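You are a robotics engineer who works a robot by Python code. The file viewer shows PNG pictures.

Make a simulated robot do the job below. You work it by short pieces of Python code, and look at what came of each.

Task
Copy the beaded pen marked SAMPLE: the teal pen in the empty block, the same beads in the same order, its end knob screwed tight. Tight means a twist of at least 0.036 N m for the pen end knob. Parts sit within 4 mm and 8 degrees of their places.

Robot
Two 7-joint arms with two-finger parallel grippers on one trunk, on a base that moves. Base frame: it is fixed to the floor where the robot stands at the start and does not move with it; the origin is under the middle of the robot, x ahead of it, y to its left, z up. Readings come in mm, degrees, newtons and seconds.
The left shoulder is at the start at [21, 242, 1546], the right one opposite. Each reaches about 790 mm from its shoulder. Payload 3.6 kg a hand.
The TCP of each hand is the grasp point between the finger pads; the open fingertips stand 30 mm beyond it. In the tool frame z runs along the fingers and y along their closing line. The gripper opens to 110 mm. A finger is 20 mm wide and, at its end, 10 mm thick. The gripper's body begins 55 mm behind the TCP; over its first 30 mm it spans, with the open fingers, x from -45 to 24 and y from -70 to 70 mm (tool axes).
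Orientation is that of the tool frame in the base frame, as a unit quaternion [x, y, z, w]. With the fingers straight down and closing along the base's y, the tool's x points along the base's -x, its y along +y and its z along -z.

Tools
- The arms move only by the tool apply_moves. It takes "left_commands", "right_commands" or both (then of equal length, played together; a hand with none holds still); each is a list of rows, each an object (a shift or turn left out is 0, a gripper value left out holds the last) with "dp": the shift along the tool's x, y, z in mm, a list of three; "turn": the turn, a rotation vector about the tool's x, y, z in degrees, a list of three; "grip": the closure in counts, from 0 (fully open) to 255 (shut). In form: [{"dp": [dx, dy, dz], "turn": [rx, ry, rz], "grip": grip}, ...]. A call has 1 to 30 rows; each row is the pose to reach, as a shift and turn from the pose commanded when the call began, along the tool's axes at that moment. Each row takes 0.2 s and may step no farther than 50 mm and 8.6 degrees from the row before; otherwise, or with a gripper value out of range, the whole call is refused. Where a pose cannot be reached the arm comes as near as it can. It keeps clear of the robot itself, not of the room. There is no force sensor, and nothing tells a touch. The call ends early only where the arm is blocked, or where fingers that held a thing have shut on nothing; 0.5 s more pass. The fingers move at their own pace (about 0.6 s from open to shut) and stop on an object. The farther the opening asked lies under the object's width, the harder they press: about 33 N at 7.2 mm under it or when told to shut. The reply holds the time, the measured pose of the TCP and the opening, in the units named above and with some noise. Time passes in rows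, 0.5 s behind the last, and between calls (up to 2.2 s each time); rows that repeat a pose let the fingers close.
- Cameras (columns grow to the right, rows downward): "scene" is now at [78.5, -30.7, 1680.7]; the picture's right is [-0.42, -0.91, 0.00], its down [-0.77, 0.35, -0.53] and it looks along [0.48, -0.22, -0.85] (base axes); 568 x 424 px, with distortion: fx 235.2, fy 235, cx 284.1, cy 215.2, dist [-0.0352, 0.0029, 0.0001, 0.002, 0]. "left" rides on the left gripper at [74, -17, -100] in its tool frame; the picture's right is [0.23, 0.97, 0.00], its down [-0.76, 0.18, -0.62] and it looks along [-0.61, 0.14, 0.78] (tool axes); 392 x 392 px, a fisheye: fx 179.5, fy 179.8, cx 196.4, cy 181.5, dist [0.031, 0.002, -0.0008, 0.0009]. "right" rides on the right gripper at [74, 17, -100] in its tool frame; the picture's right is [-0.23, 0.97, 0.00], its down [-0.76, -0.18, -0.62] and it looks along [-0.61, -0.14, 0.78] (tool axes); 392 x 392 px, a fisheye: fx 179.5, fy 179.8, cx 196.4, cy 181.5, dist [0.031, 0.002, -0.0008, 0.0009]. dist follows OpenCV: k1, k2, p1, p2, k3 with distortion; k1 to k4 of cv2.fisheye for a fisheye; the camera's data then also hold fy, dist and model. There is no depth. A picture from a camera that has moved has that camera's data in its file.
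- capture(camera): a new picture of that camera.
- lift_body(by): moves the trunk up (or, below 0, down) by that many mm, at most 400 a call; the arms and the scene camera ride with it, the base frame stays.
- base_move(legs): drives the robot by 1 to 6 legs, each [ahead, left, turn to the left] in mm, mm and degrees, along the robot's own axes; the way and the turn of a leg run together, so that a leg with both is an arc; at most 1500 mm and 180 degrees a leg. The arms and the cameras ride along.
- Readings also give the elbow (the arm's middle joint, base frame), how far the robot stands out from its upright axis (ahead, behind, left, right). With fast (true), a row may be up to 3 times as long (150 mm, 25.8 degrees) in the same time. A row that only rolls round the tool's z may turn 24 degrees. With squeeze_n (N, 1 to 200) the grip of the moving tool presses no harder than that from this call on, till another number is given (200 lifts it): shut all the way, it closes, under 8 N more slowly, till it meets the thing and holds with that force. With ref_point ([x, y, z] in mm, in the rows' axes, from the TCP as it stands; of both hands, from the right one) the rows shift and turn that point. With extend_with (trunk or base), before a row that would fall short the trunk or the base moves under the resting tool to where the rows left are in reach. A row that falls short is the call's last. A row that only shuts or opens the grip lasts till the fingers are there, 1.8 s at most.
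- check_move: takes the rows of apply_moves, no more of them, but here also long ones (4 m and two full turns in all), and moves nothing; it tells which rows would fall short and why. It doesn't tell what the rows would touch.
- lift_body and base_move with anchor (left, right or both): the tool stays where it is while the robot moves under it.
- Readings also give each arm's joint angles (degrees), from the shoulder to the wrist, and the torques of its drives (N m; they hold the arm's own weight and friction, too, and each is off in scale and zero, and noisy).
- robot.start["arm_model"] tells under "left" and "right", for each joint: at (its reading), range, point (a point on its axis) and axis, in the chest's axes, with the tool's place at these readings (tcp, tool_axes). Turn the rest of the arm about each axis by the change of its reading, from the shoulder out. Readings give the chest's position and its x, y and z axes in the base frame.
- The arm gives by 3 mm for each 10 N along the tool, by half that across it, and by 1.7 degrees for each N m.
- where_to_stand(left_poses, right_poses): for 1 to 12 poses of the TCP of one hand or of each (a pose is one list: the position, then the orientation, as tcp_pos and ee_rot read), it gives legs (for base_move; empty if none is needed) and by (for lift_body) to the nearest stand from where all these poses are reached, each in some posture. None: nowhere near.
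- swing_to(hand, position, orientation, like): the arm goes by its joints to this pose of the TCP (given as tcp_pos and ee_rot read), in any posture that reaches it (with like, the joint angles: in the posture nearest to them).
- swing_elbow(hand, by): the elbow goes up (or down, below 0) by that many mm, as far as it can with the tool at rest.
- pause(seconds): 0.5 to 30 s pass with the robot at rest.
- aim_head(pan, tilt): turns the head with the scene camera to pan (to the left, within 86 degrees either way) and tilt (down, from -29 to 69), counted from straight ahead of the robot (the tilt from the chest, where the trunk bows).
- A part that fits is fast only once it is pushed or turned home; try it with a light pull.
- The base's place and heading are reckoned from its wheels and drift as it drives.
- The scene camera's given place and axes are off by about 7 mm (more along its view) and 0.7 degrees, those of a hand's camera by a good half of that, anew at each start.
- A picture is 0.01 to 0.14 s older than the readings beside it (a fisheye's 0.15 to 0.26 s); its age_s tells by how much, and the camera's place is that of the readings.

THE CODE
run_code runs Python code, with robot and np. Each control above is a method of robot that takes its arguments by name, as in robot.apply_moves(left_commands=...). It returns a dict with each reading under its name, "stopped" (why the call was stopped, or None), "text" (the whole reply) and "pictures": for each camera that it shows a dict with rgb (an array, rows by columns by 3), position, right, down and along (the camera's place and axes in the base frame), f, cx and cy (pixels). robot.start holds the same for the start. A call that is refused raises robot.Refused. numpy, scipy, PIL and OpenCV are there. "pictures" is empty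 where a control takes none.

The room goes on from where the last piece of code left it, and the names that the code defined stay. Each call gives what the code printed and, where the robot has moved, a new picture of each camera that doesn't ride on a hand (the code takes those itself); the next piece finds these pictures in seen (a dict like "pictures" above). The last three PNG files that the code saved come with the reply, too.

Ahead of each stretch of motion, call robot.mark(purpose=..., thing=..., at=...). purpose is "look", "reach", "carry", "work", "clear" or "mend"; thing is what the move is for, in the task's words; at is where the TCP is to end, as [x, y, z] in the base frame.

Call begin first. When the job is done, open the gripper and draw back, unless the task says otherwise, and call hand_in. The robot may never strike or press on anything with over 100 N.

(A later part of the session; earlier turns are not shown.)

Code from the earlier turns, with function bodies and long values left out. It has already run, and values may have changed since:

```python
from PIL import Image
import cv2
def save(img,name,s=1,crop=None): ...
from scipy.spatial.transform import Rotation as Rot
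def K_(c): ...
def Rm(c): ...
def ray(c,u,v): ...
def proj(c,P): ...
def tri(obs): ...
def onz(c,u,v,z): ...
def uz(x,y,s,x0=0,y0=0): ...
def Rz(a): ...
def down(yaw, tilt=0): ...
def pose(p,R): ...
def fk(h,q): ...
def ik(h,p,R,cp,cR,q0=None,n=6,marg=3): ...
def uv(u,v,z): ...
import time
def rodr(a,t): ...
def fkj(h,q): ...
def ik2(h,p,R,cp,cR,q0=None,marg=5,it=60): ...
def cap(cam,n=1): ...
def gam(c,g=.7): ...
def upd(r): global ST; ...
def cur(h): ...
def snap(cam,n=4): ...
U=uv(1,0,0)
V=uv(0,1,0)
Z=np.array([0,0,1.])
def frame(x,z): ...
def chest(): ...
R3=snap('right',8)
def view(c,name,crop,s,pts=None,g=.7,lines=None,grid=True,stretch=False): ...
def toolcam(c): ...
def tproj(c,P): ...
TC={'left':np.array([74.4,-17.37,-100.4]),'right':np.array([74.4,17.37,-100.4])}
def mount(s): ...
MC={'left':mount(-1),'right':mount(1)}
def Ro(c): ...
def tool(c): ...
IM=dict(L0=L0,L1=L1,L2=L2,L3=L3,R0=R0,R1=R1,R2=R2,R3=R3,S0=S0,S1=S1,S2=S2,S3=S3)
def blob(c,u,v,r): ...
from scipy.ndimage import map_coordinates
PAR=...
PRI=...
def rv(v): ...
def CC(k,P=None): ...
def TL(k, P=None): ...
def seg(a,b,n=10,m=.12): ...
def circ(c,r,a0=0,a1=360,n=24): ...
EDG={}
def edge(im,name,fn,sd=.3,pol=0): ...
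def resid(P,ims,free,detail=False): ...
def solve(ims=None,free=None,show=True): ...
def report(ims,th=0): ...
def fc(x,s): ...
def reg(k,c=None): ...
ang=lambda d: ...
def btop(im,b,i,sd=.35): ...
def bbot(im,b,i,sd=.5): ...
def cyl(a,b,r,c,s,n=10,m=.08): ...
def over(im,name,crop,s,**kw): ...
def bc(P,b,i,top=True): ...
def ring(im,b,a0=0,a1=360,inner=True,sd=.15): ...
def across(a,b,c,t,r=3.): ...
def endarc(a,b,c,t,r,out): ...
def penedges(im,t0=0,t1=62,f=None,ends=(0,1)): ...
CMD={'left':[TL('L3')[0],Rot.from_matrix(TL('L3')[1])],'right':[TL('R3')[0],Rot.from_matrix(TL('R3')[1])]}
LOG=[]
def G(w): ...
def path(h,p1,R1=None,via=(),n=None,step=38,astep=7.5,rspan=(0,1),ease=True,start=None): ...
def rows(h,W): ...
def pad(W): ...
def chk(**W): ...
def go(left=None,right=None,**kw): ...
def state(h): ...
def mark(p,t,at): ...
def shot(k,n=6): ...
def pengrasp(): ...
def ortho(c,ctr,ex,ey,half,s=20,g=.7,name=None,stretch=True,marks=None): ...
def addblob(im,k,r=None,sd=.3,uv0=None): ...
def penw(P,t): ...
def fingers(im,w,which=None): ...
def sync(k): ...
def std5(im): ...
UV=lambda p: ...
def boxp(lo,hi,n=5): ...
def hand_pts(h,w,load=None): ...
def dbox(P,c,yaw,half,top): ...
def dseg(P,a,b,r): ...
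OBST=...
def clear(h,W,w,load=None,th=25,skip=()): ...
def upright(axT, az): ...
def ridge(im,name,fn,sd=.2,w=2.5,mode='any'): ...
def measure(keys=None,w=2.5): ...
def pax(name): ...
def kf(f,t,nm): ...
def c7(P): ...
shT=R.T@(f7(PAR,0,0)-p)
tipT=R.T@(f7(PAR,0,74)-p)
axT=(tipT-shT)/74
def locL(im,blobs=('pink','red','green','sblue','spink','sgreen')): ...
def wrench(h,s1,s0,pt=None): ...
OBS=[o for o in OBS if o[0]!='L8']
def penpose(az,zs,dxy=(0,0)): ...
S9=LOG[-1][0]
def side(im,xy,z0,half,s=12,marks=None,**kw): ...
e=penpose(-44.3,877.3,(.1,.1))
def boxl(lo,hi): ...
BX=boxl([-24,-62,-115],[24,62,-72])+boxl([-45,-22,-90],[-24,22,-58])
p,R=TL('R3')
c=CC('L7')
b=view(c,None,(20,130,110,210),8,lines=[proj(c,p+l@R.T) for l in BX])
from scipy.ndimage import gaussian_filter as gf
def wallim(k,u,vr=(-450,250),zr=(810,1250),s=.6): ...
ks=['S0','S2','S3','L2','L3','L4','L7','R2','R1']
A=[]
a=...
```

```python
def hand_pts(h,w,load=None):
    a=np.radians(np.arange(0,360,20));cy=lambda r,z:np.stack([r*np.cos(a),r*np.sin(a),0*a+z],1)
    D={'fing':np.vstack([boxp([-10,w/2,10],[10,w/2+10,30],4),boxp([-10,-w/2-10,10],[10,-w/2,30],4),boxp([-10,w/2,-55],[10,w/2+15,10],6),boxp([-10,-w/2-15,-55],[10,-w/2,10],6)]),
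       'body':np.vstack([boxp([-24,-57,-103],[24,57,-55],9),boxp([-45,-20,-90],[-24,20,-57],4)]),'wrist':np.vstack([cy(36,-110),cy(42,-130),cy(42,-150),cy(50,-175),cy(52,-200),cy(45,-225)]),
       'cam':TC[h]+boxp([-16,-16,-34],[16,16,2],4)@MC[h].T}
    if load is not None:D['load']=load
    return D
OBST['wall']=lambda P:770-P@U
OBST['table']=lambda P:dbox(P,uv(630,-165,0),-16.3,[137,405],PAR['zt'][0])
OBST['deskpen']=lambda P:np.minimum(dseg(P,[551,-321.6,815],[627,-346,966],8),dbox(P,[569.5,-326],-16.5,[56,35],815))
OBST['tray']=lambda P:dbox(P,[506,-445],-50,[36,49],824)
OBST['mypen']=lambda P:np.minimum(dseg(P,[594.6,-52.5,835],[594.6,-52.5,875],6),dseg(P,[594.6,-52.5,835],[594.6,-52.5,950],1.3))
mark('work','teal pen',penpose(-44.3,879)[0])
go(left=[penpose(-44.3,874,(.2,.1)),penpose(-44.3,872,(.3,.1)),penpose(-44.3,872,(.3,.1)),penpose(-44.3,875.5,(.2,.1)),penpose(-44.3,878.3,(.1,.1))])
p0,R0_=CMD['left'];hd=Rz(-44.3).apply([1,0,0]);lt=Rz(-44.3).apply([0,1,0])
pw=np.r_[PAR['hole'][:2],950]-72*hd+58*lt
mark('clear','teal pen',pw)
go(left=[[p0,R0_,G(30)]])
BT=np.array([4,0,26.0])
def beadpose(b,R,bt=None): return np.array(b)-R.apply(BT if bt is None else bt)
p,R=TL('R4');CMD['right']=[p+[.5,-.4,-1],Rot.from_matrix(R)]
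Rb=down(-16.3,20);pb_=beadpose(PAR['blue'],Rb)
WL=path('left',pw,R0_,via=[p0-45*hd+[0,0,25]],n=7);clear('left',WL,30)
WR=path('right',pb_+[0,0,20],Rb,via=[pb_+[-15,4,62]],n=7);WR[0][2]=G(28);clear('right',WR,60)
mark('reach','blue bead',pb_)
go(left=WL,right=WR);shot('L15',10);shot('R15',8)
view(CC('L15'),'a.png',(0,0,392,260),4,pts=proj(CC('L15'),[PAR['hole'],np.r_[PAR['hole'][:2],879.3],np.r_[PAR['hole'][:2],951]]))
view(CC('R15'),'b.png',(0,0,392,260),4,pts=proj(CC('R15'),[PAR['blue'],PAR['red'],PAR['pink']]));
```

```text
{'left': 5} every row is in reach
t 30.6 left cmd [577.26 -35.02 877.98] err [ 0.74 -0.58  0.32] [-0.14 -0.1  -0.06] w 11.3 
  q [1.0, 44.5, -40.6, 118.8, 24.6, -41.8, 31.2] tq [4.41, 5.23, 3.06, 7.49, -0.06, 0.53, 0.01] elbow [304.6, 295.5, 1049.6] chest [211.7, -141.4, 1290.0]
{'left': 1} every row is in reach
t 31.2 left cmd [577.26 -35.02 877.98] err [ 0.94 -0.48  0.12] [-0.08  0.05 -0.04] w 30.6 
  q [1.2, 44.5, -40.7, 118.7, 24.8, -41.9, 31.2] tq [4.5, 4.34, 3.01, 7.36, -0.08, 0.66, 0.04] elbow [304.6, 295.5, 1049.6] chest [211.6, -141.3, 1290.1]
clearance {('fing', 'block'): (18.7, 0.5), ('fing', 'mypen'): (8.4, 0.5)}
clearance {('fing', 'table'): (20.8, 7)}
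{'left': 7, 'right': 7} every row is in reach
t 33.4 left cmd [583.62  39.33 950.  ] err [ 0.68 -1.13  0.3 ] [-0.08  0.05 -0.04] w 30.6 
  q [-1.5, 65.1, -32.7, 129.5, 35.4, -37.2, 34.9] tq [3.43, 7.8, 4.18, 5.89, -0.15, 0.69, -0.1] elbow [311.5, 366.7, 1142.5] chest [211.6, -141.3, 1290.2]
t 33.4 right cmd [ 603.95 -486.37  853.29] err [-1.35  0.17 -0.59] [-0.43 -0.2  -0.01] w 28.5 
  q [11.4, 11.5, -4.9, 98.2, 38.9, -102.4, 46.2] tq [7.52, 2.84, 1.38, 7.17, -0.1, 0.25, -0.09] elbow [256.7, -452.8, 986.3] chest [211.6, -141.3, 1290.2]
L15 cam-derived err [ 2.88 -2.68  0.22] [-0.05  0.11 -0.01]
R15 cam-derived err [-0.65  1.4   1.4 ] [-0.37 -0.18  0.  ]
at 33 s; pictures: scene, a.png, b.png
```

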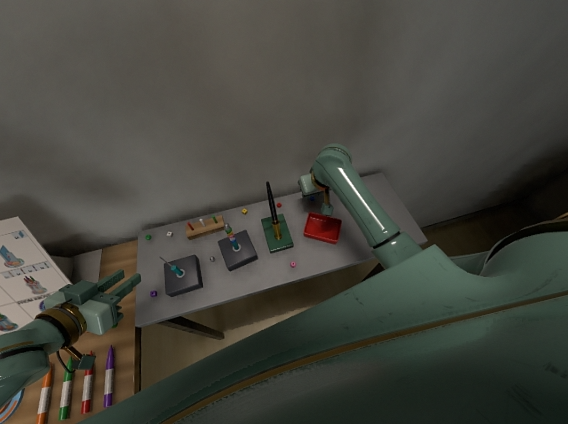

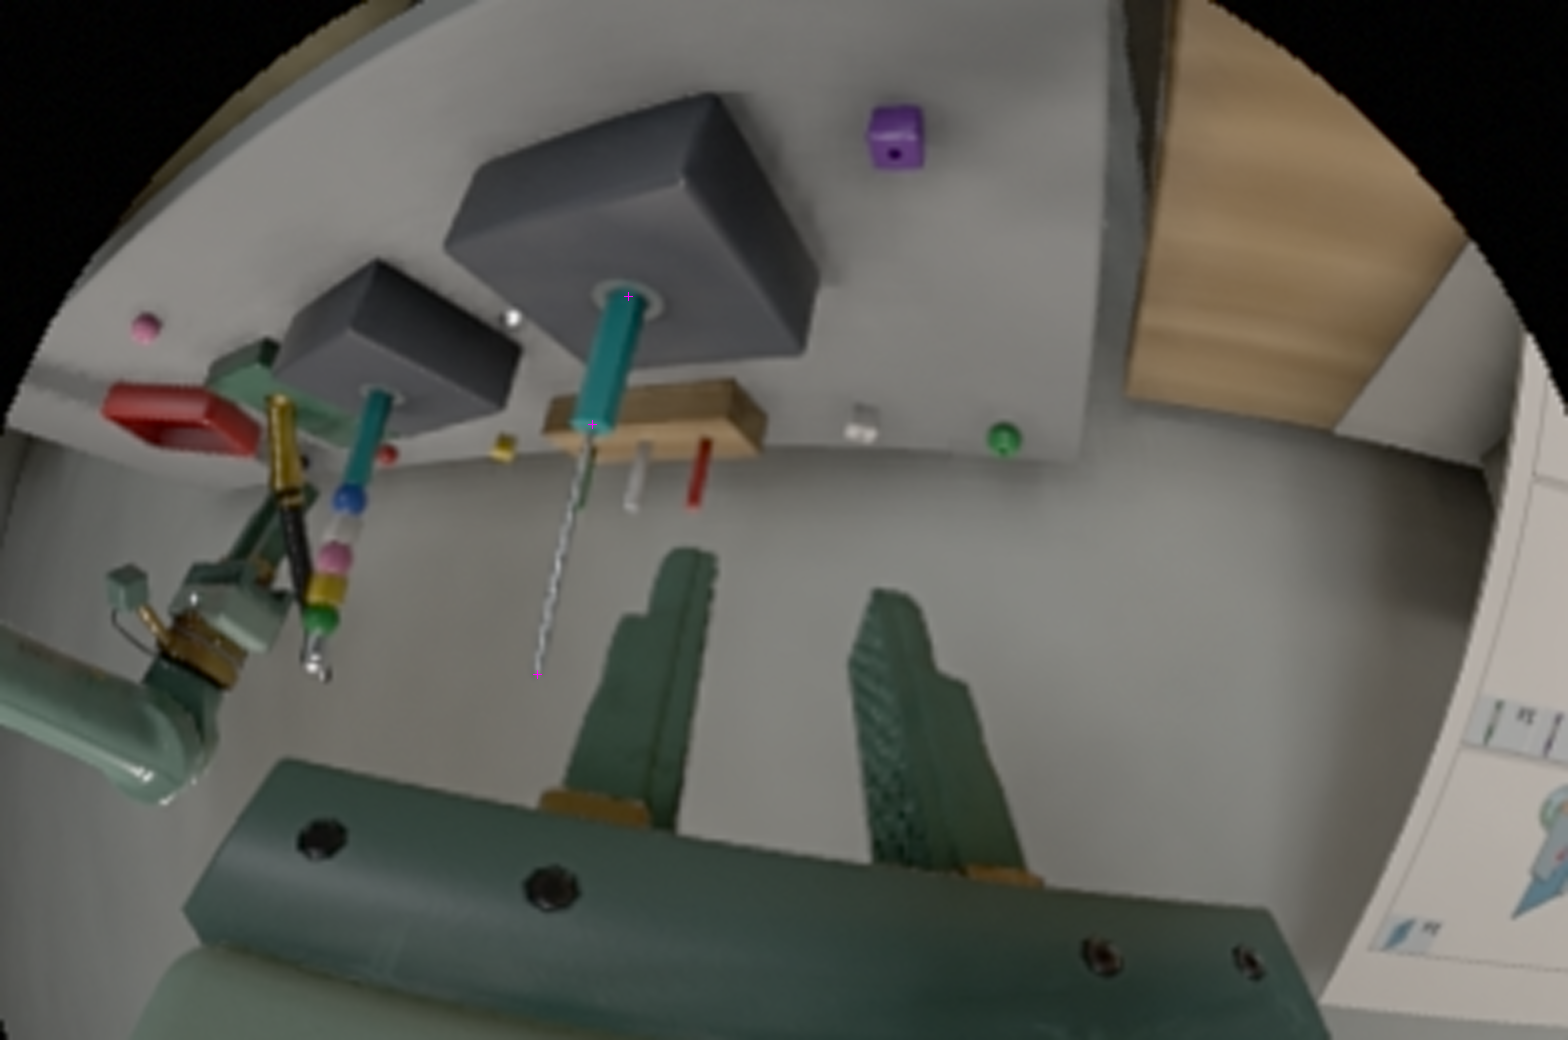

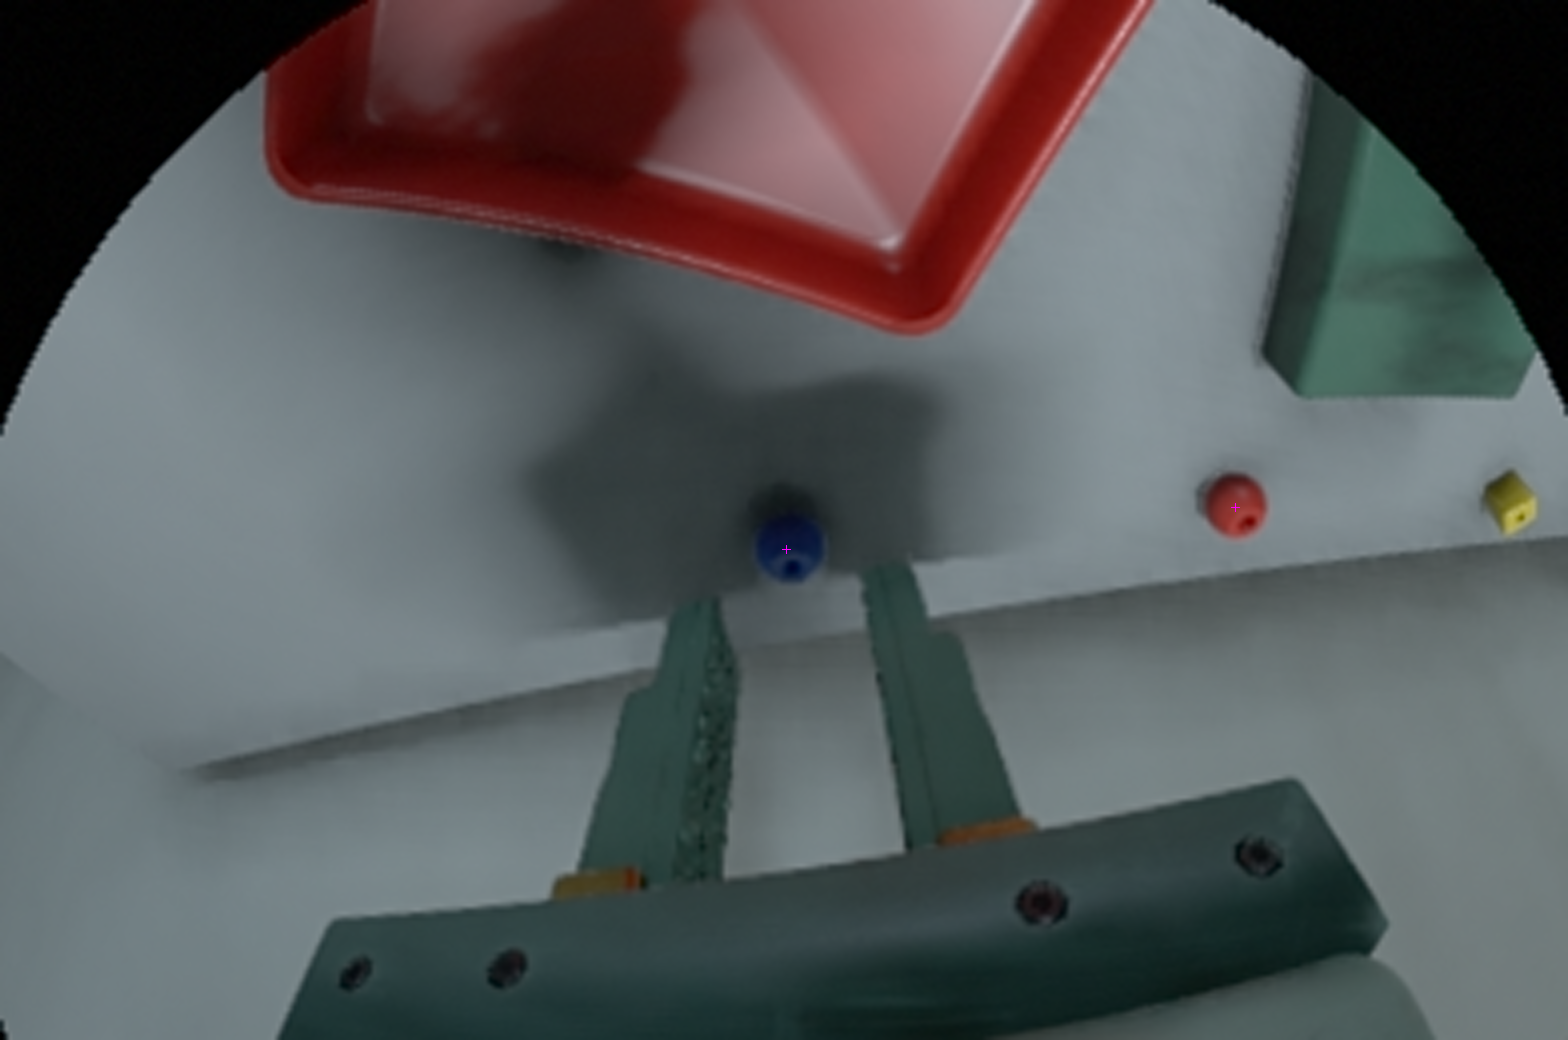

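```python
def sph(ctr,r,c,a0,a1,n=12):
    v=ctr-c['position'];D=np.linalg.norm(v);v=v/D;e1=np.cross(v,Z);e1/=np.linalg.norm(e1);e2=np.cross(e1,v)
    a=np.radians(np.linspace(a0,a1,n))[:,None];return ctr+r/np.sqrt(1-(r/D)**2)*(np.cos(a)*e1+np.sin(a)*e2)
PAR['br']=np.array([7.7])
def sphere(im,k,arcs=((-60,110),(120,240)),sd=.25,f=None,pol=0):
    f=f or (lambda P,im:P[k][:3])
    for i,(a0,a1) in enumerate(arcs):edge(im,f'{k}_s{i}',lambda P,im,c,a0=a0,a1=a1:sph(f(P,im),P['br'][0],c,a0,a1),sd,pol)
def topf(k):
    g=lambda P,im,c:P[k][:3]+[0,0,P['bh'][0]];g.nm=k+'_top';return g
def dark(c,u,v,r=2.2):
    a=c['rgbf'].mean(2)
    for _ in range(4):
        yy,xx=np.mgrid[-r*1.4:r*1.4+.01:.2,-r*1.4:r*1.4+.01:.2];d=np.hypot(xx,yy);p=map_coordinates(a,[yy+v,xx+u],order=1)
        bg=np.percentile(p[(d>r)&(d<r*1.4)],25);w=np.maximum(bg-p-.25*(bg-p[d<r].min()),0)*(d<r*1.2);u,v=u+(w*xx).sum()/w.sum(),v+(w*yy).sum()/w.sum()
    return u,v
def addtop(im,k,uv0=None,r=2.2,sd=.3):
    c=CC(im);p=proj(c,topf(k)(PAR,im,c)) if uv0 is None else uv0;u,v=dark(c,*p,r);OBS.append((im,topf(k),u,v,sd));print(im,k,'top off',np.array([u,v])-p)
PAR['tab']=np.array([764.,-16.0,492.])
def tabl(P,which,v0,v1,n=14):
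    Q=rv([0,0,P['tab'][1]]);u=P['tab'][0 if which=='back' else 2];return seg(Q@[u,v0,P['zt'][0]],Q@[u,v1,P['zt'][0]],n,0)
def back(im,v0,v1,sd=.4): edge(im,f'back{v0}',lambda P,im,c:tabl(P,'back',v0,v1),sd)
addblob('R15','blue');addblob('R15','red');addtop('R15','yellow',uz(1518,516,4),1.5);addtop('R15','red',uz(1248,521,4))
solve(['R15'],['nR15'],show=2);OBS=[o for o in OBS if not(o[0]=='R15' and o[1] in('blue','red'))]
sphere('R15','blue',((-30,110),(120,210)));sphere('R15','red');sphere('R3','blue');sphere('R3','pink')
back('R15',-500,-350);back('R15',-250,-90);back('R2',-420,-200);back('L4',-60,60);back('L15',110,200);back('L7',130,200)
def fw(im,which):
    PAR['w'+im]=np.array([IM[im]['w']]);PRI['w'+im]=(PAR['w'+im].copy(),np.array([.2]));fingers(im,'w'+im,which)
fw('R15',[('far',-1),('end',-1),('near',1)]);fw('L15',[('far',1),('end',1),('near',-1)])
for k in ('pink','green','spink'):addblob('L15',k,sd=.35)
ring('L15',0,20,210,inner=False);bbot('L15',0,1);bbot('L15',1,1);btop('L15',1,3)
edge('L15','b0t3',lambda P,im,c:seg(bc(P,0,3),bc(P,0,0),14)[:8],.35)
measure(['R15','L15','R3','R2','L4','L7'],2.5)
USE=[k for k in IM if k in {o[0] for o in OBS}|{e[0] for e in EDG} and k not in('L10','L11','L12','L13','L14')]
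t0=time.time();solve(USE,show=False);measure(w=1.5);solve(USE);print(time.time()-t0);report(USE,.35)
for im in ('R15','L15'):
    p,R=TL(im);print(im,'vis-cmd',p-IM[im]['cmd'][0],(Rot.from_matrix(R)*IM[im]['cmd'][1].inv()).as_rotvec(degrees=True))
over('R15','a.png',(120,100,392,220),6)
Image.fromarray(np.hstack([side('L15',PAR['hole'][:2],870,(15,40)),side('L15',PAR['hole'][:2],925,(15,40)),side('L15',PAR['shole'][:2],935,(15,40))])).save('b.png')
```

```text
R15 blue blob off [1.03 0.11]
R15 red blob off [0.94 0.63]
R15 yellow top off [0.64 0.31]
R15 red top off [-0.07  0.24]
cost 8.8
nR15 [-0.96 -1.45 -0.73  0.16 -0.05 -0.14] +- [0.48 0.56 0.51 0.15 0.14 0.14]
L15 pink blob off [0.32 0.68]
L15 green blob off [-0.61  0.52]
L15 spink blob off [-0.31  3.13]
cost 177.7
dleft [-0.73  2.03  3.79 -0.22  0.34  0.1 ] +- [0.22 0.43 0.47 0.09 0.08 0.07]
dright [-1.6   0.92  1.25  0.24 -0.11 -0.25] +- [0.32 0.55 0.47 0.16 0.12 0.09]
dscene [-1.77  3.29  4.9  -0.99 -0.52  0.78] +- [2.96 3.36 1.91 0.29 0.26 0.17]
odo [-0.45 -0.46 -0.22] +- [1.26 1.34 0.17]
pink [ 464.28 -312.8   807.4 ] +- [0.59 0.68 0.66]
blue [ 608.43 -487.18  807.24] +- [0.82 0.84 0.72]
red [ 648.43 -385.97  807.11] +- [0.68 0.71 0.68]
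yellow [ 687.69 -285.05  807.84] +- [0.68 0.74 0.78]
green [768.37  -2.43 807.11] +- [0.96 0.72 0.73]
purple [597.69  33.54 807.47] +- [1.01 0.85 0.83]
fing [ 9.61  0.48 29.72] +- [0.33 0.1  0.41]
hole [595.05 -52.85 835.52] +- [0.49 0.54 0.6 ]
shole [ 579.24 -206.93  835.49] +- [0.51 0.57 0.6 ]
zt [800.68] +- [0.72]
bh [6.57] +- [0.31]
blk [-15.19  -7.69  42.07  11.02   6.16] +- [0.23 0.34 0.16 0.05 0.07]
bz [1.79 0.37] +- [0.21 0.47]
pen [ 676.49  -33.95 -107.27    6.03] +- [0.54 0.59 0.28 0.07]
plen [62.13] +- [0.34]
wh [739.39 -61.28 813.69] +- [0.66 0.62 0.93]
w4 [28.31] +- [0.18]
w5 [19.55] +- [0.17]
sblue [ 578.97 -206.71  885.64] +- [0.75 1.3  0.83]
spink [ 578.28 -207.32  913.06] +- [0.7  1.38 0.99]
sgreen [ 578.87 -205.94  938.32] +- [0.73 1.33 0.8 ]
br [7.44] +- [0.08]
tab [765.52 -16.29 492.  ] +- [  0.78   0.18 300.  ]
wR15 [28.37] +- [0.17]
wL15 [30.31] +- [0.19]
27.037835597991943
('R2', 'blue') [ 0.01 -0.87]
('R3', 'blue') [-0.03 -0.63]
('L7', 'spink') [-0.05  0.67]
('L3', 'spink') [ 0.56 -1.36]
('L3', 'sgreen') [ 0.13 -0.6 ]
('L15', 'spink') [ 0.21 -1.82]
('L2', 'ring0') (24, np.float64(-0.38), np.float64(0.19))
('R2', 'fend1') (8, np.float64(-0.15), np.float64(0.59))
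('L4', 'fnear-1') (12, np.float64(0.08), np.float64(0.4))
('L5', 'ffar1') (8, np.float64(0.03), np.float64(0.59))
('R15', 'red_s0') (12, np.float64(-0.36), np.float64(0.26))
('R3', 'pink_s0') (8, np.float64(0.61), np.float64(0.44))
('R3', 'pink_s1') (10, np.float64(0.48), np.float64(0.75))
('R15', 'back-500') (6, np.float64(-0.9), np.float64(0.88))
('R15', 'back-250') (12, np.float64(0.14), np.float64(0.8))
('R2', 'back-420') (14, np.float64(0.8), np.float64(0.29))
('L4', 'back-60') (14, np.float64(-0.24), np.float64(0.36))
('L15', 'back110') (13, np.float64(0.29), np.float64(0.45))
('L7', 'back130') (14, np.float64(0.16), np.float64(0.38))
R15 vis-cmd [-1.62  0.06  0.09] [ 0.16 -0.16 -0.22]
L15 vis-cmd [ 1.07 -1.33 -0.3 ] [-0.    0.04 -0.01]
at 33 s; pictures: a.png, b.png
```

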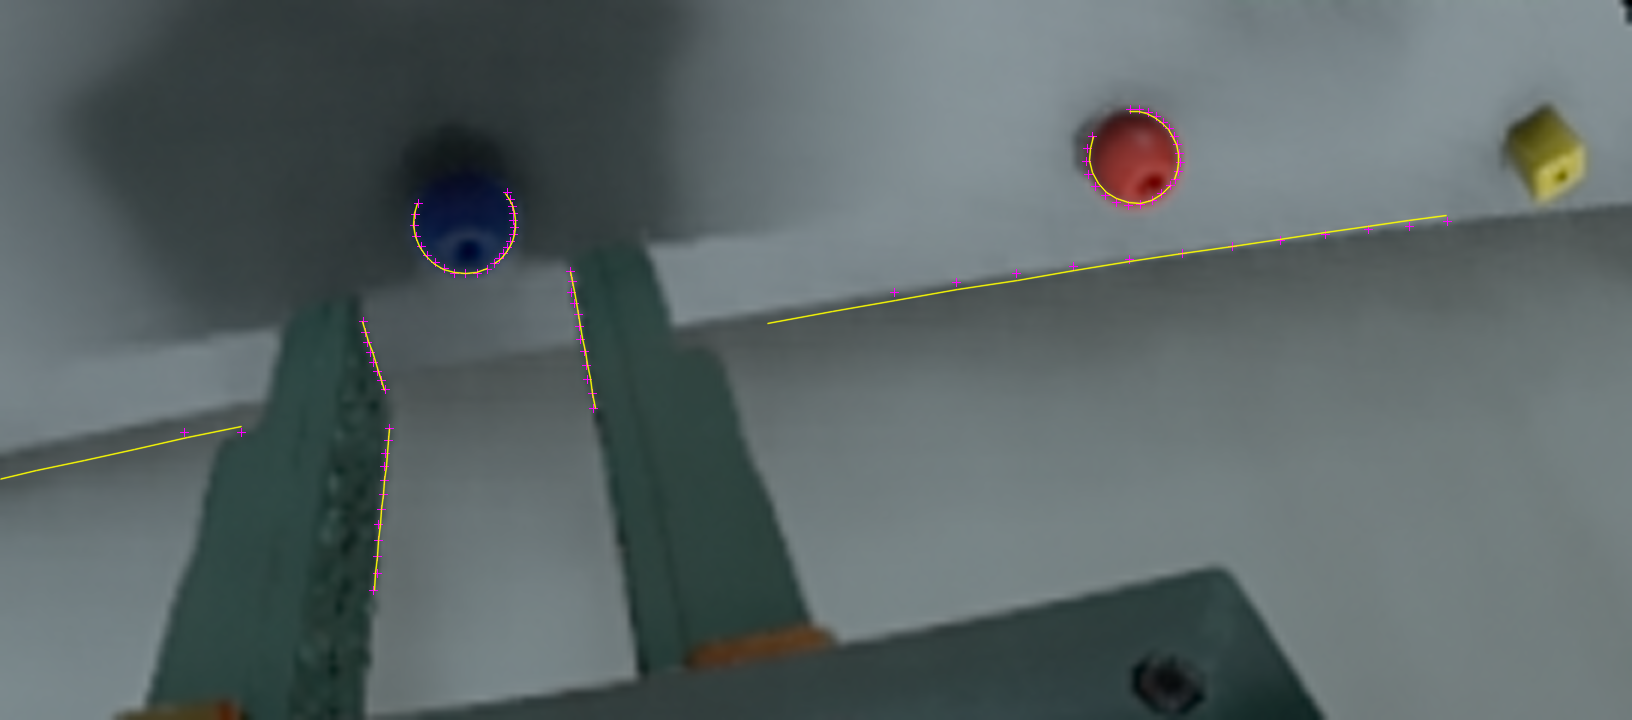

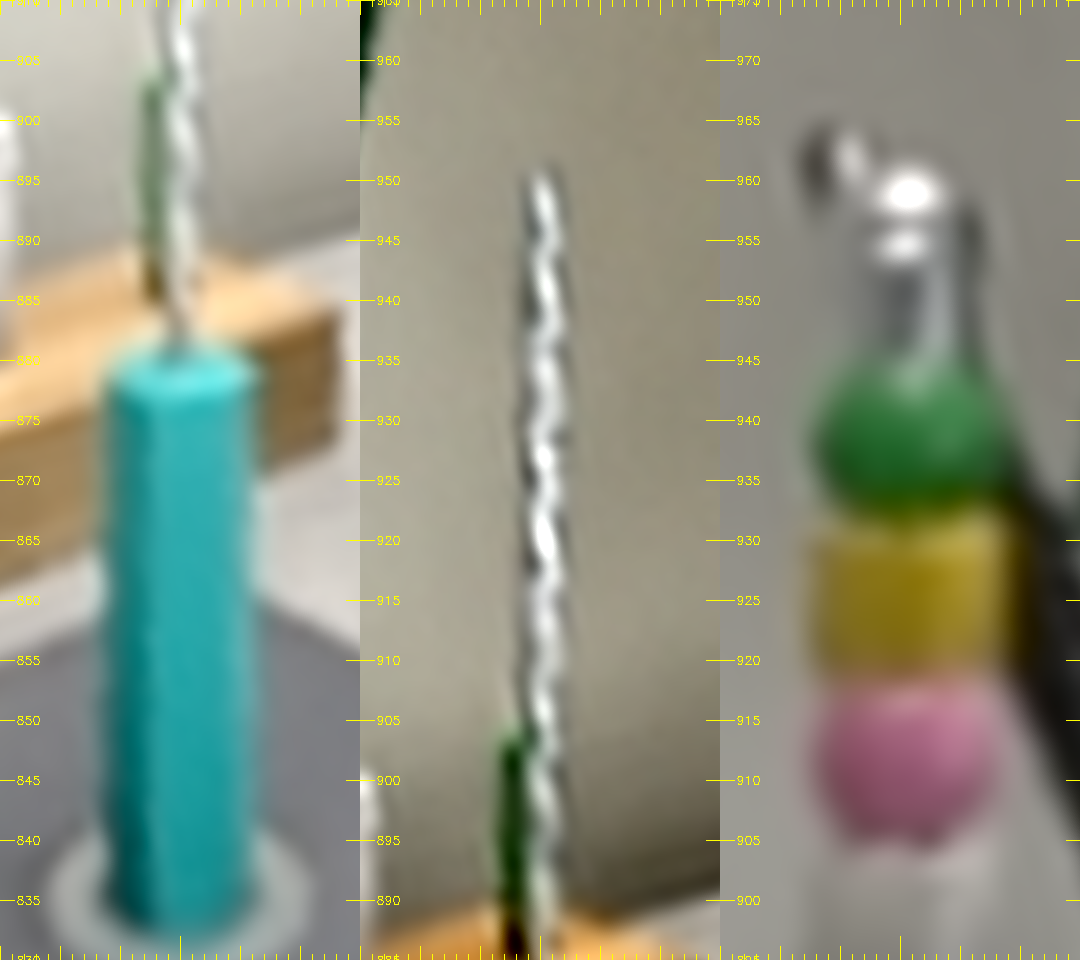

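```python
OBS=[o for o in OBS if not(o[0]=='L15' and o[1]=='spink')]
for k in [k for k in EDG if k[1].startswith('back') or (k[0]=='R3' and '_s' in k[1])]:EDG.pop(k)
addtop('R15','blue',uz(791,569,4));addtop('R3','pink',uz(989,203,3),1.8)
solve(USE,show=False);measure(w=1.5);solve(USE);report(USE,.3)
print([UV(onz(CC('R15'),*uz(*a,6,120,100),PAR['zt'][0])) for a in [(10,454),(250,403),(700,323),(1100,264),(1600,206)]])
for im in ('R15','L15'):
    p,R=TL(im);print(im,'vis-cmd',p-IM[im]['cmd'][0],(Rot.from_matrix(R)*IM[im]['cmd'][1].inv()).as_rotvec(degrees=True))
p,R=TL('R15');print('bead-tcp',PAR['blue']-p)
over('R15','a.png',(160,110,240,180),14,g=.5);
```

```text
R15 blue top off [ 0.18 -0.3 ]
R3 pink top off [-0.11  0.  ]
cost 100.2
dleft [-0.69  2.08  3.77 -0.19  0.33  0.07] +- [0.22 0.44 0.47 0.09 0.08 0.07]
dright [-1.56  0.74  1.24  0.17 -0.12 -0.3 ] +- [0.31 0.55 0.47 0.16 0.11 0.08]
dscene [-1.74  2.41  4.88 -1.06 -0.51  0.72] +- [2.95 3.32 1.9  0.28 0.26 0.17]
odo [-0.85 -0.38 -0.15] +- [1.24 1.32 0.17]
pink [ 464.25 -313.21  807.31] +- [0.58 0.66 0.67]
blue [ 609.57 -487.85  807.21] +- [0.79 0.77 0.73]
red [ 648.56 -386.09  807.04] +- [0.68 0.67 0.69]
yellow [ 687.64 -285.16  807.5 ] +- [0.66 0.7  0.75]
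green [768.18  -2.45 806.83] +- [0.96 0.71 0.73]
purple [597.2   33.4  807.35] +- [1.01 0.85 0.83]
fing [ 9.58  0.48 29.72] +- [0.34 0.1  0.41]
hole [595.07 -52.93 835.29] +- [0.49 0.53 0.6 ]
shole [ 579.24 -207.19  835.25] +- [0.51 0.55 0.6 ]
zt [800.93] +- [0.72]
bh [6.22] +- [0.26]
blk [-15.18  -7.7   42.13  11.02   6.16] +- [0.23 0.34 0.16 0.05 0.07]
bz [ 1.84 -0.08] +- [0.21 0.47]
pen [ 676.63  -33.95 -107.19    6.03] +- [0.54 0.59 0.28 0.07]
plen [62.07] +- [0.33]
wh [739.49 -61.22 813.94] +- [0.65 0.61 0.93]
w4 [28.31] +- [0.18]
w5 [19.55] +- [0.17]
sblue [ 579.1  -206.96  885.34] +- [0.75 1.29 0.83]
spink [ 578.44 -206.98  911.75] +- [0.75 1.3  0.8 ]
sgreen [ 579.03 -206.17  938.04] +- [0.73 1.32 0.81]
br [7.59] +- [0.09]
tab [765.52 -16.29 492.  ] +- [300. 300. 300.]
wR15 [28.37] +- [0.17]
wL15 [30.31] +- [0.19]
('R3', 'pink') [-0.43 -0.07]
('L7', 'blue') [ 0.55 -0.15]
('L3', 'spink') [ 0.29 -0.4 ]
('L3', 'sgreen') [-0.01 -0.49]
('R3', 'pink_top') [0.49 0.12]
('L2', 'ring0') (24, np.float64(-0.38), np.float64(0.2))
('L1', 'fend1') (8, np.float64(-0.16), np.float64(0.28))
('R2', 'fend1') (8, np.float64(-0.19), np.float64(0.6))
('L4', 'pen1') (10, np.float64(-0.2), np.float64(0.27))
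('L4', 'fnear-1') (12, np.float64(0.08), np.float64(0.4))
('L5', 'ffar1') (8, np.float64(0.04), np.float64(0.59))
('L7', 'b1b2') (10, np.float64(0.3), np.float64(0.08))
('R15', 'red_s0') (10, np.float64(-0.18), np.float64(0.3))
('R15', 'fnear1') (12, np.float64(-0.25), np.float64(0.17))
[array([ 761.89, -400.15,  800.93]), array([ 761.97, -346.64,  800.93]), array([ 763.41, -262.3 ,  800.93]), array([ 764.86, -182.99,  800.93]), array([767.25, -31.85, 800.93])]
R15 vis-cmd [-1.38  0.22  1.27] [-0.39 -0.2  -0.03]
L15 vis-cmd [ 1.14 -1.07 -0.33] [-0.04  0.12  0.  ]
bead-tcp [  6.99  -1.7  -47.35]
at 33 s; pictures: a.png
```

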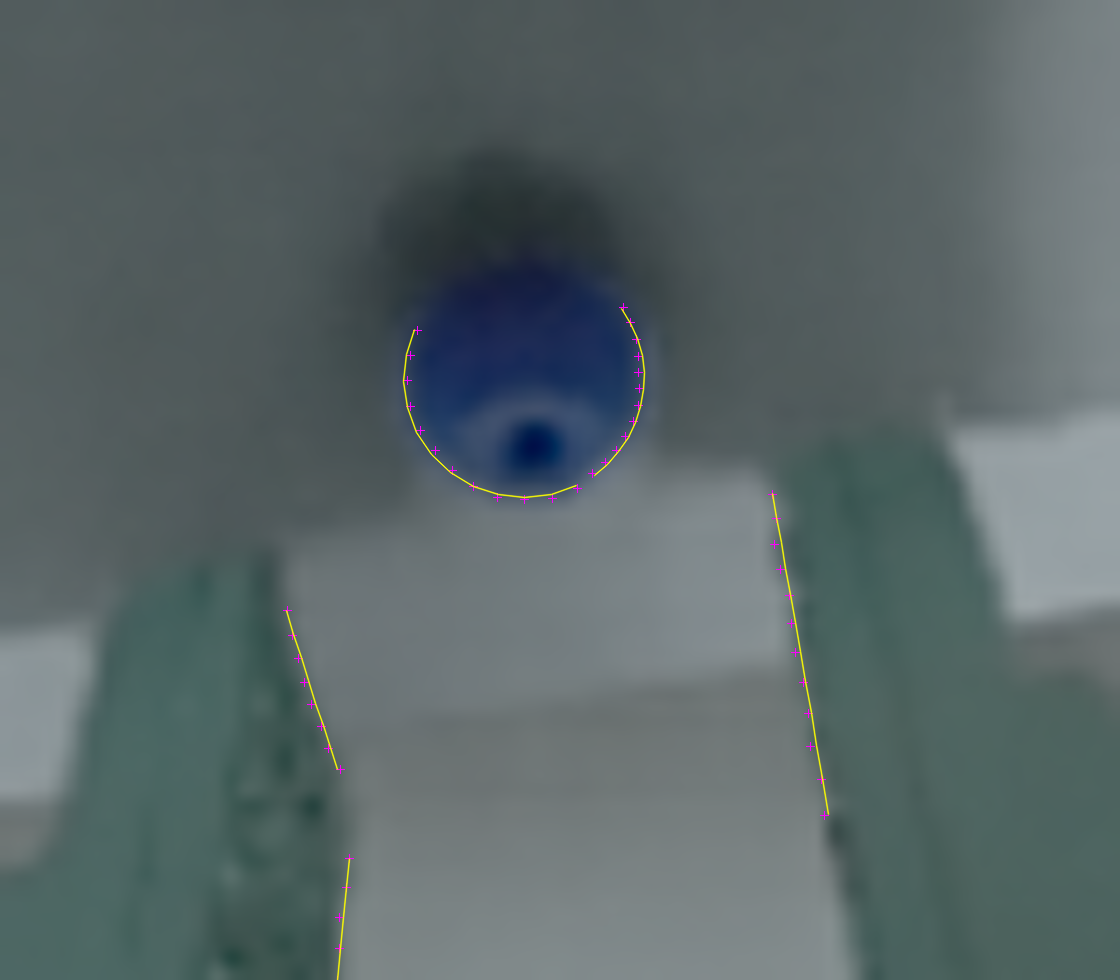

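```python
def sync(k,g=1.):
    h=IM[k]['cam'];p,R=TL(k);d=p-CMD[h][0];r=(Rot.from_matrix(R)*CMD[h][1].inv()).as_rotvec();print('sync',h,d,np.degrees(r));CMD[h]=[CMD[h][0]+g*d,Rot.from_rotvec(g*r)*CMD[h][1]]
sync('R15',.8);sync('L15',.5)
pb_=beadpose(PAR['blue']+[0,0,.5],Rb);mark('reach','blue bead',pb_)
W=path('right',pb_,Rb,n=3);W[0][2]=G(23);go(right=W);shot('R16',8)
def loc(im,extra=(),w=3):
    measure([im],w);solve([im],['n'+im,*extra],show=False);measure([im],1.5);solve([im],['n'+im,*extra],show=2);report([im],.4)
    p,R=TL(im);print(im,'vis-cmd',p-IM[im]['cmd'][0],(Rot.from_matrix(R)*IM[im]['cmd'][1].inv()).as_rotvec(degrees=True))
def inT(im,X):
    p,R=TL(im);return R.T@(np.array(X)-p)
def outT(im,X,P=None):
    p,R=TL(im,P);return p+R@np.array(X)
addblob('R16','red',sd=.5);addblob('R16','yellow',sd=.5);addblob('R16','blue',sd=1);solve(['R16'],['nR16'],show=False)
sphere('R16','blue',((-30,110),(120,210)));sphere('R16','red');addtop('R16','blue');addtop('R16','red')
loc('R16',w=2);print(inT('R16',PAR['blue']),outT('R16',[10,0,30]))
over('R16','a.png',(150,120,250,210),11,g=.5);
```

```text
sync right [-1.38  0.22  1.27] [-0.39 -0.2  -0.03]
sync left [ 1.14 -1.07 -0.33] [-0.04  0.12  0.  ]
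{'right': 3} every row is in reach
t 34.5 right cmd [ 604.64 -486.41  833.51] err [-0.14  1.21  0.69] [0.31 0.06 0.01] w 23.3 
  q [11.4, 11.9, -5.8, 94.3, 37.6, -97.4, 44.5] tq [8.48, 2.82, 1.2, 6.93, -0.12, 0.32, -0.12] elbow [254.3, -454.3, 989.1] chest [211.6, -141.2, 1290.2]
R16 cam-derived err [1.13 2.07 2.3 ] [ 0.44  0.2  -0.08]
R16 red blob off [1.68 1.76]
Traceback (most recent call last):
  File "code46", line 14, in <module>
    addblob('R16','red',sd=.5);addblob('R16','yellow',sd=.5);addblob('R16','blue',sd=1);solve(['R16'],['nR16'],show=False)
                               ~~~~~~~^^^^^^^^^^^^^^^^^^^^^^
  File "code23", line 4, in addblob
    c=CC(im);p=proj(c,PAR[k][:3]) if uv0 is None else uv0;r=r or 7.3*180/np.linalg.norm(PAR[k][:3]-c['position']);u,v,rr=blob(c,*p,r);OBS.append((im,k,u,v,sd));print(im,k,'blob off',np.array([u,v])-p)
                                                                                                                         ~~~~^^^^^^^^
  File "code15", line 20, in blob
    bg=np.median(p[d>r+1.5],0);bn=bg/np.linalg.norm(bg);ch=np.linalg.norm(p-(p@bn)[...,None]*bn,axis=2)
                 ~^^^^^^^^^
IndexError: boolean index did not match indexed array along axis 1; size of axis is 15 but size of corresponding boolean axis is 17
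at 34 s; pictures: scene
```

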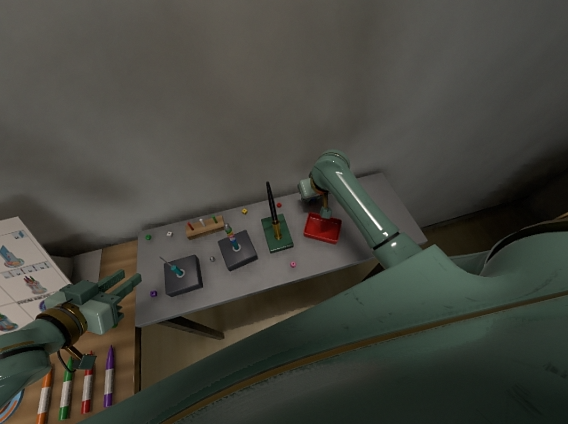

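```python
_blob=blob
def blob(c,u,v,r):
    o=_blob({'rgbf':np.pad(c['rgbf'],((20,20),(20,20),(0,0)),mode='edge')},u+20,v+20,r);return o[0]-20,o[1]-20,o[2]
addblob('R16','yellow',sd=.6);addblob('R16','blue',sd=1.5);solve(['R16'],['nR16'],show=False)
sphere('R16','blue',((-30,110),(120,210)));sphere('R16','red');addtop('R16','blue');addtop('R16','red')
loc('R16',w=2);print(inT('R16',PAR['blue']),outT('R16',[10,0,30]))
over('R16','a.png',(150,120,250,210),11,g=.5);
```

```text
R16 yellow blob off [2.55 0.97]
R16 blue blob off [1.66 2.96]
R16 blue top off [ 0.4  -1.77]
R16 red top off [-0.65 -1.39]
cost 25.8
nR16 [-1.58 -1.3  -0.88 -0.03 -0.02 -0.04] +- [0.31 0.45 0.36 0.12 0.14 0.13]
('R16', 'red') [-0.67 -1.38]
('R16', 'yellow') [-2.05 -0.71]
('R16', 'blue') [ 0.04 -2.59]
('R16', 'blue_s0') (12, np.float64(-0.08), np.float64(0.56))
('R16', 'blue_s1') (8, np.float64(-0.41), np.float64(0.13))
('R16', 'red_s0') (12, np.float64(-0.16), np.float64(0.4))
R16 vis-cmd [-0.45  0.65  1.48] [ 0.4   0.18 -0.13]
[ 3.96 -0.65 28.09] [ 604.92 -485.78  803.38]
at 34 s; pictures: a.png
```

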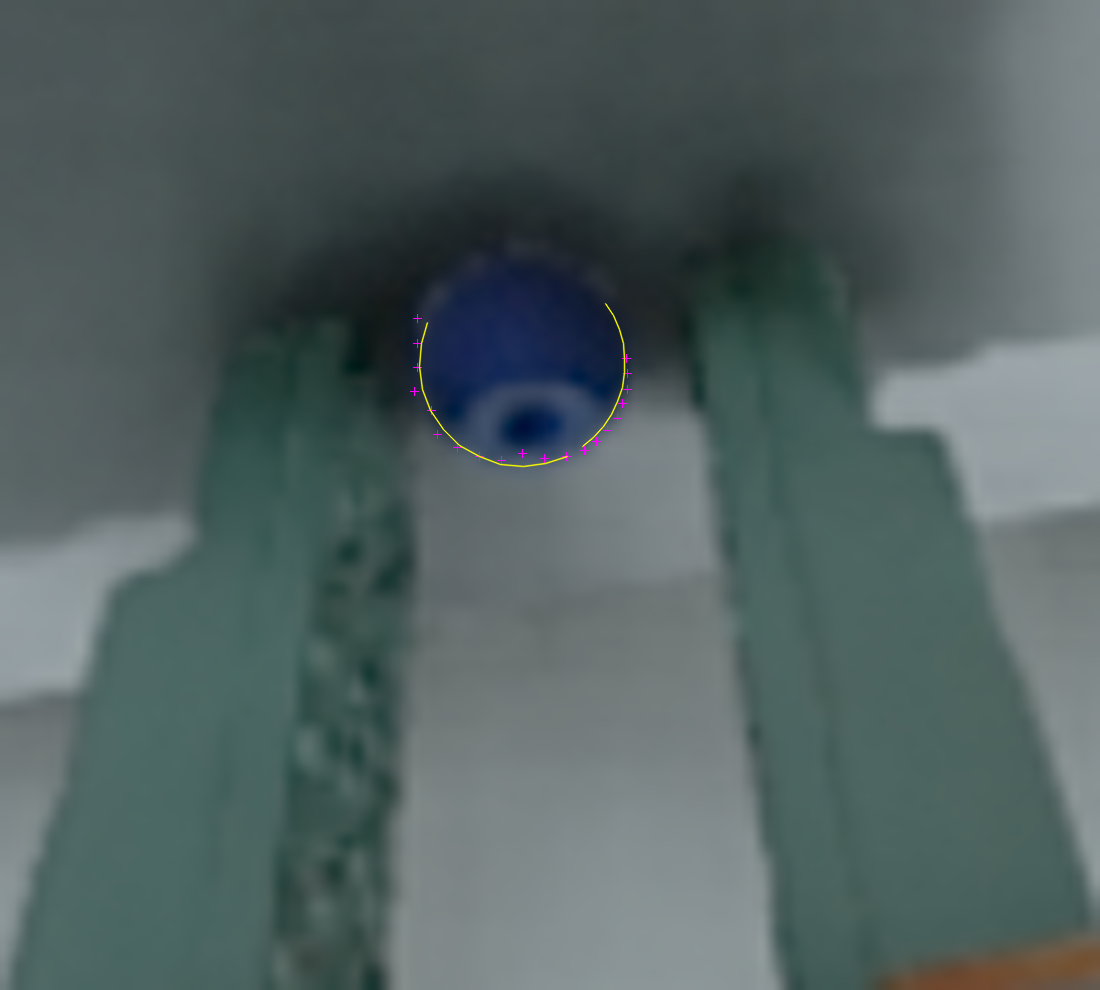

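```python
OBS=[o for o in OBS if not(o[0]=='R16' and isinstance(o[1],str))];addtop('R16','yellow',r=1.4);loc('R16',w=1.5)
sync('R16');p=beadpose(PAR['blue']+[0,0,.2],CMD['right'][1]);print(p-CMD['right'][0])
go(right=[[p,CMD['right'][1],None]]);shot('R17',8)
def seed(im):
    "start the pose estimate at the commanded pose"
    for _ in range(3):
        p,R=TL(im);PAR['n'+im]=PAR['n'+im]+np.r_[IM[im]['cmd'][0]-p,0,0,0]
seed('R17')
addtop('R17','blue');addtop('R17','red');addtop('R17','yellow',r=1.4);solve(['R17'],['nR17'],show=False)
sphere('R17','blue',((-30,50),(130,210)));sphere('R17','red',((-60,50),(130,240)))
loc('R17',w=2);print(inT('R17',PAR['blue']),outT('R17',[10,0,30]))
over('R17','a.png',(150,120,250,210),11,g=.5);
```

```text
R16 yellow top off [-0.4   0.08]
cost 17.4
nR16 [-1.66 -1.58 -0.88  0.05 -0.06  0.02] +- [0.31 0.41 0.36 0.11 0.14 0.11]
('R16', 'blue_s0') (12, np.float64(-0.13), np.float64(0.57))
('R16', 'blue_s1') (8, np.float64(-0.4), np.float64(0.14))
R16 vis-cmd [-0.44  0.58  1.48] [ 0.48  0.14 -0.06]
sync right [-0.44  0.58  1.48] [ 0.48  0.14 -0.06]
[ 0.5  -0.79 -1.76]
{'right': 1} every row is in reach
t 34.9 right cmd [ 604.7  -486.62  833.24] err [ 1.5   0.12 -1.34] [-0.13  0.03 -0.05] w 23.3 
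  q [11.5, 12.0, -5.9, 94.0, 37.5, -96.9, 44.4] tq [8.14, 2.86, 1.25, 7.16, -0.13, 0.28, -0.1] elbow [256.6, -456.3, 987.9] chest [211.6, -141.3, 1290.2]
R17 cam-derived err [ 0.15  2.05 -1.02] [-0.1  -0.04 -0.07]
R17 blue top off [-1.09 -0.59]
R17 red top off [-1.24 -0.67]
code44:15: RuntimeWarning: invalid value encountered in scalar divide
  bg=np.percentile(p[(d>r)&(d<r*1.4)],25);w=np.maximum(bg-p-.25*(bg-p[d<r].min()),0)*(d<r*1.2);u,v=u+(w*xx).sum()/w.sum(),v+(w*yy).sum()/w.sum()
R17 yellow top off [nan nan]
Traceback (most recent call last):
  File "code48", line 10, in <module>
    addtop('R17','blue');addtop('R17','red');addtop('R17','yellow',r=1.4);solve(['R17'],['nR17'],show=False)
                                                                          ~~~~~^^^^^^^^^^^^^^^^^^^^^^^^^^^^^
  File "code17", line 60, in solve
    o=least_squares(lambda x:np.r_[resid(un(x+x0),ims,free),x/300],np.zeros(len(x0)),loss='soft_l1',f_scale=1.5,max_nfev=25,x_scale='jac',ftol=1e-5)
ValueError: Residuals are not finite in the initial point.
at 35 s; pictures: scene
```

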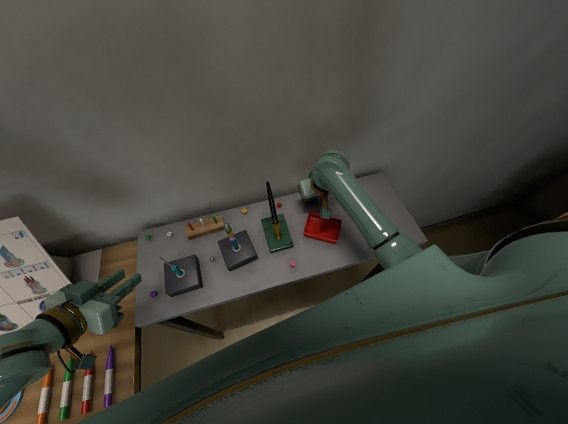

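```python
OBS=[o for o in OBS if np.isfinite(o[2])]
def addtop(im,k,uv0=None,r=2.2,sd=.3):
    c=CC(im);p=proj(c,topf(k)(PAR,im,c)) if uv0 is None else uv0;u,v=dark(c,*p,r);print(im,k,'top off',np.array([u,v])-p)
    if np.isfinite(u):OBS.append((im,topf(k),u,v,sd))
solve(['R17'],['nR17'],show=False);addtop('R17','yellow',r=1.4)
sphere('R17','blue',((-30,50),(130,210)));sphere('R17','red',((-60,50),(130,240)))
loc('R17',w=2);print(inT('R17',PAR['blue']),outT('R17',[10,0,30]))
over('R17','a.png',(150,120,250,210),11,g=.5);
```

```text
R17 yellow top off [-0.7  -0.03]
cost 18.5
nR17 [-0.45 -1.39  1.72  0.24 -0.06 -0.03] +- [0.32 0.44 0.4  0.14 0.16 0.11]
('R17', 'blue_top') [0.05 0.59]
('R17', 'blue_s0') (10, np.float64(-0.3), np.float64(0.32))
('R17', 'blue_s1') (7, np.float64(-0.4), np.float64(0.23))
R17 vis-cmd [-0.25  0.91  0.62] [ 0.14 -0.09 -0.09]
[ 3.83 -0.87 26.92] [ 605.26 -485.62  802.24]
at 35 s; pictures: a.png
```

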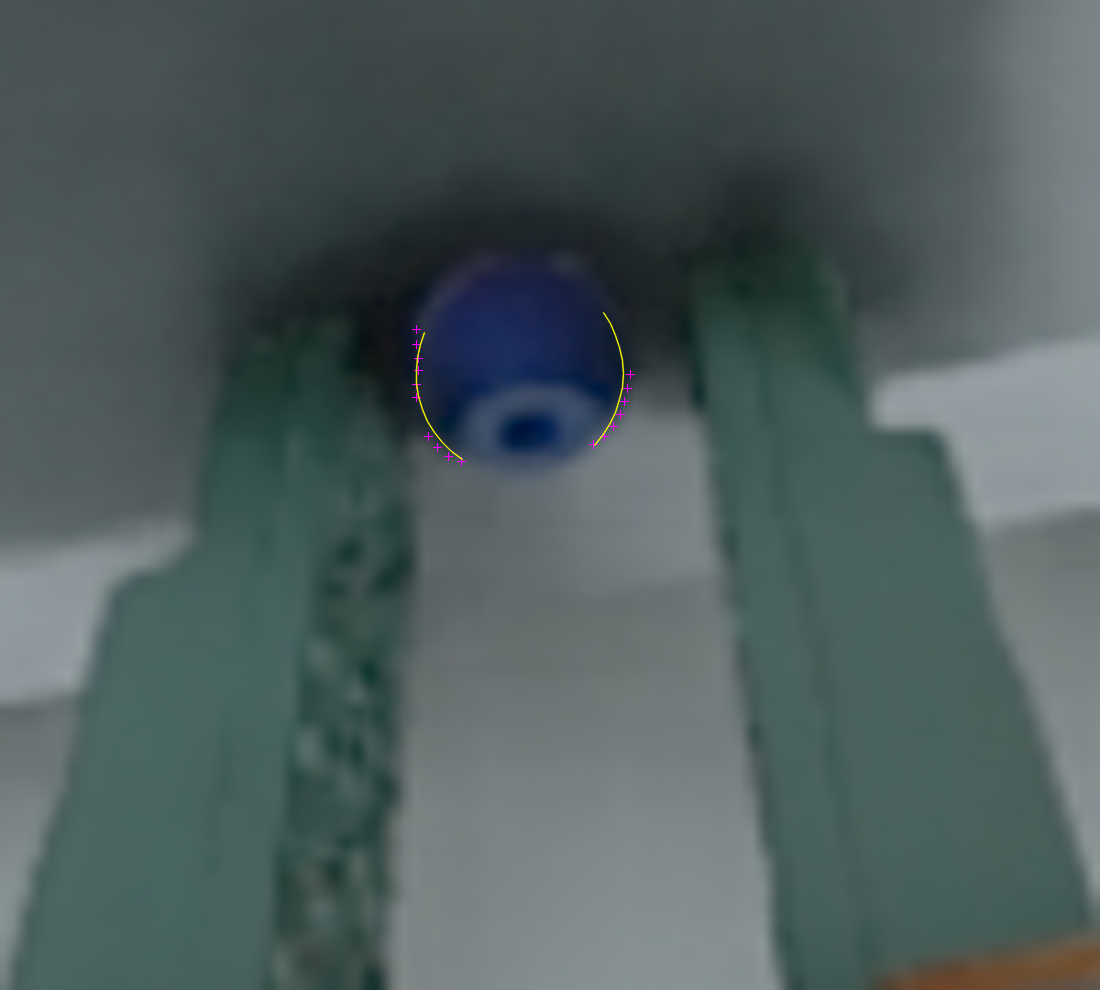

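```python
p,R=CMD['right'];go(right=[[p+R.apply([0,-.9,0])-[0,0,.3],R,None]]);shot('R18',8);seed('R18')
def locblue(im,held=False):
    addtop(im,'red')
    if not held:addtop(im,'blue')
    solve([im],['n'+im],show=False);addtop(im,'yellow',r=1.4)
    if not held:sphere(im,'blue',((-30,50),(130,210)))
    sphere(im,'red',((-60,50),(130,240)));loc(im,w=2)
locblue('R18');print(inT('R18',PAR['blue']),outT('R18',[10,0,30]))
over('R18','a.png',(150,120,250,210),11,g=.5);
```

```text
{'right': 1} every row is in reach
t 35.4 right cmd [ 604.45 -487.49  832.93] err [ 1.05  0.09 -1.73] [-0.13  0.03 -0.05] w 23.3 
  q [11.6, 12.1, -5.8, 93.8, 37.6, -96.8, 44.2] tq [8.5, 2.87, 1.42, 6.87, -0.08, 0.32, -0.13] elbow [255.6, -456.1, 989.4] chest [211.5, -141.3, 1290.2]
R18 cam-derived err [ 2.39  1.25 -0.26] [-0.13  0.01 -0.02]
R18 red top off [-1.4   0.03]
R18 blue top off [-1.52  0.43]
R18 yellow top off [-0.48 -0.11]
cost 19.6
nR18 [-2.39 -0.17  0.11  0.34 -0.05 -0.05] +- [0.33 0.45 0.37 0.13 0.15 0.12]
('R18', 'blue_top') [-0.17  0.57]
('R18', 'blue_s1') (8, np.float64(-0.4), np.float64(0.42))
('R18', 'red_s0') (12, np.float64(-0.37), np.float64(0.18))
R18 vis-cmd [ 0.02  1.41 -0.34] [ 0.21 -0.04 -0.07]
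[ 3.48 -0.54 25.71] [ 605.24 -485.94  800.98]
at 35 s; pictures: scene, a.png
```

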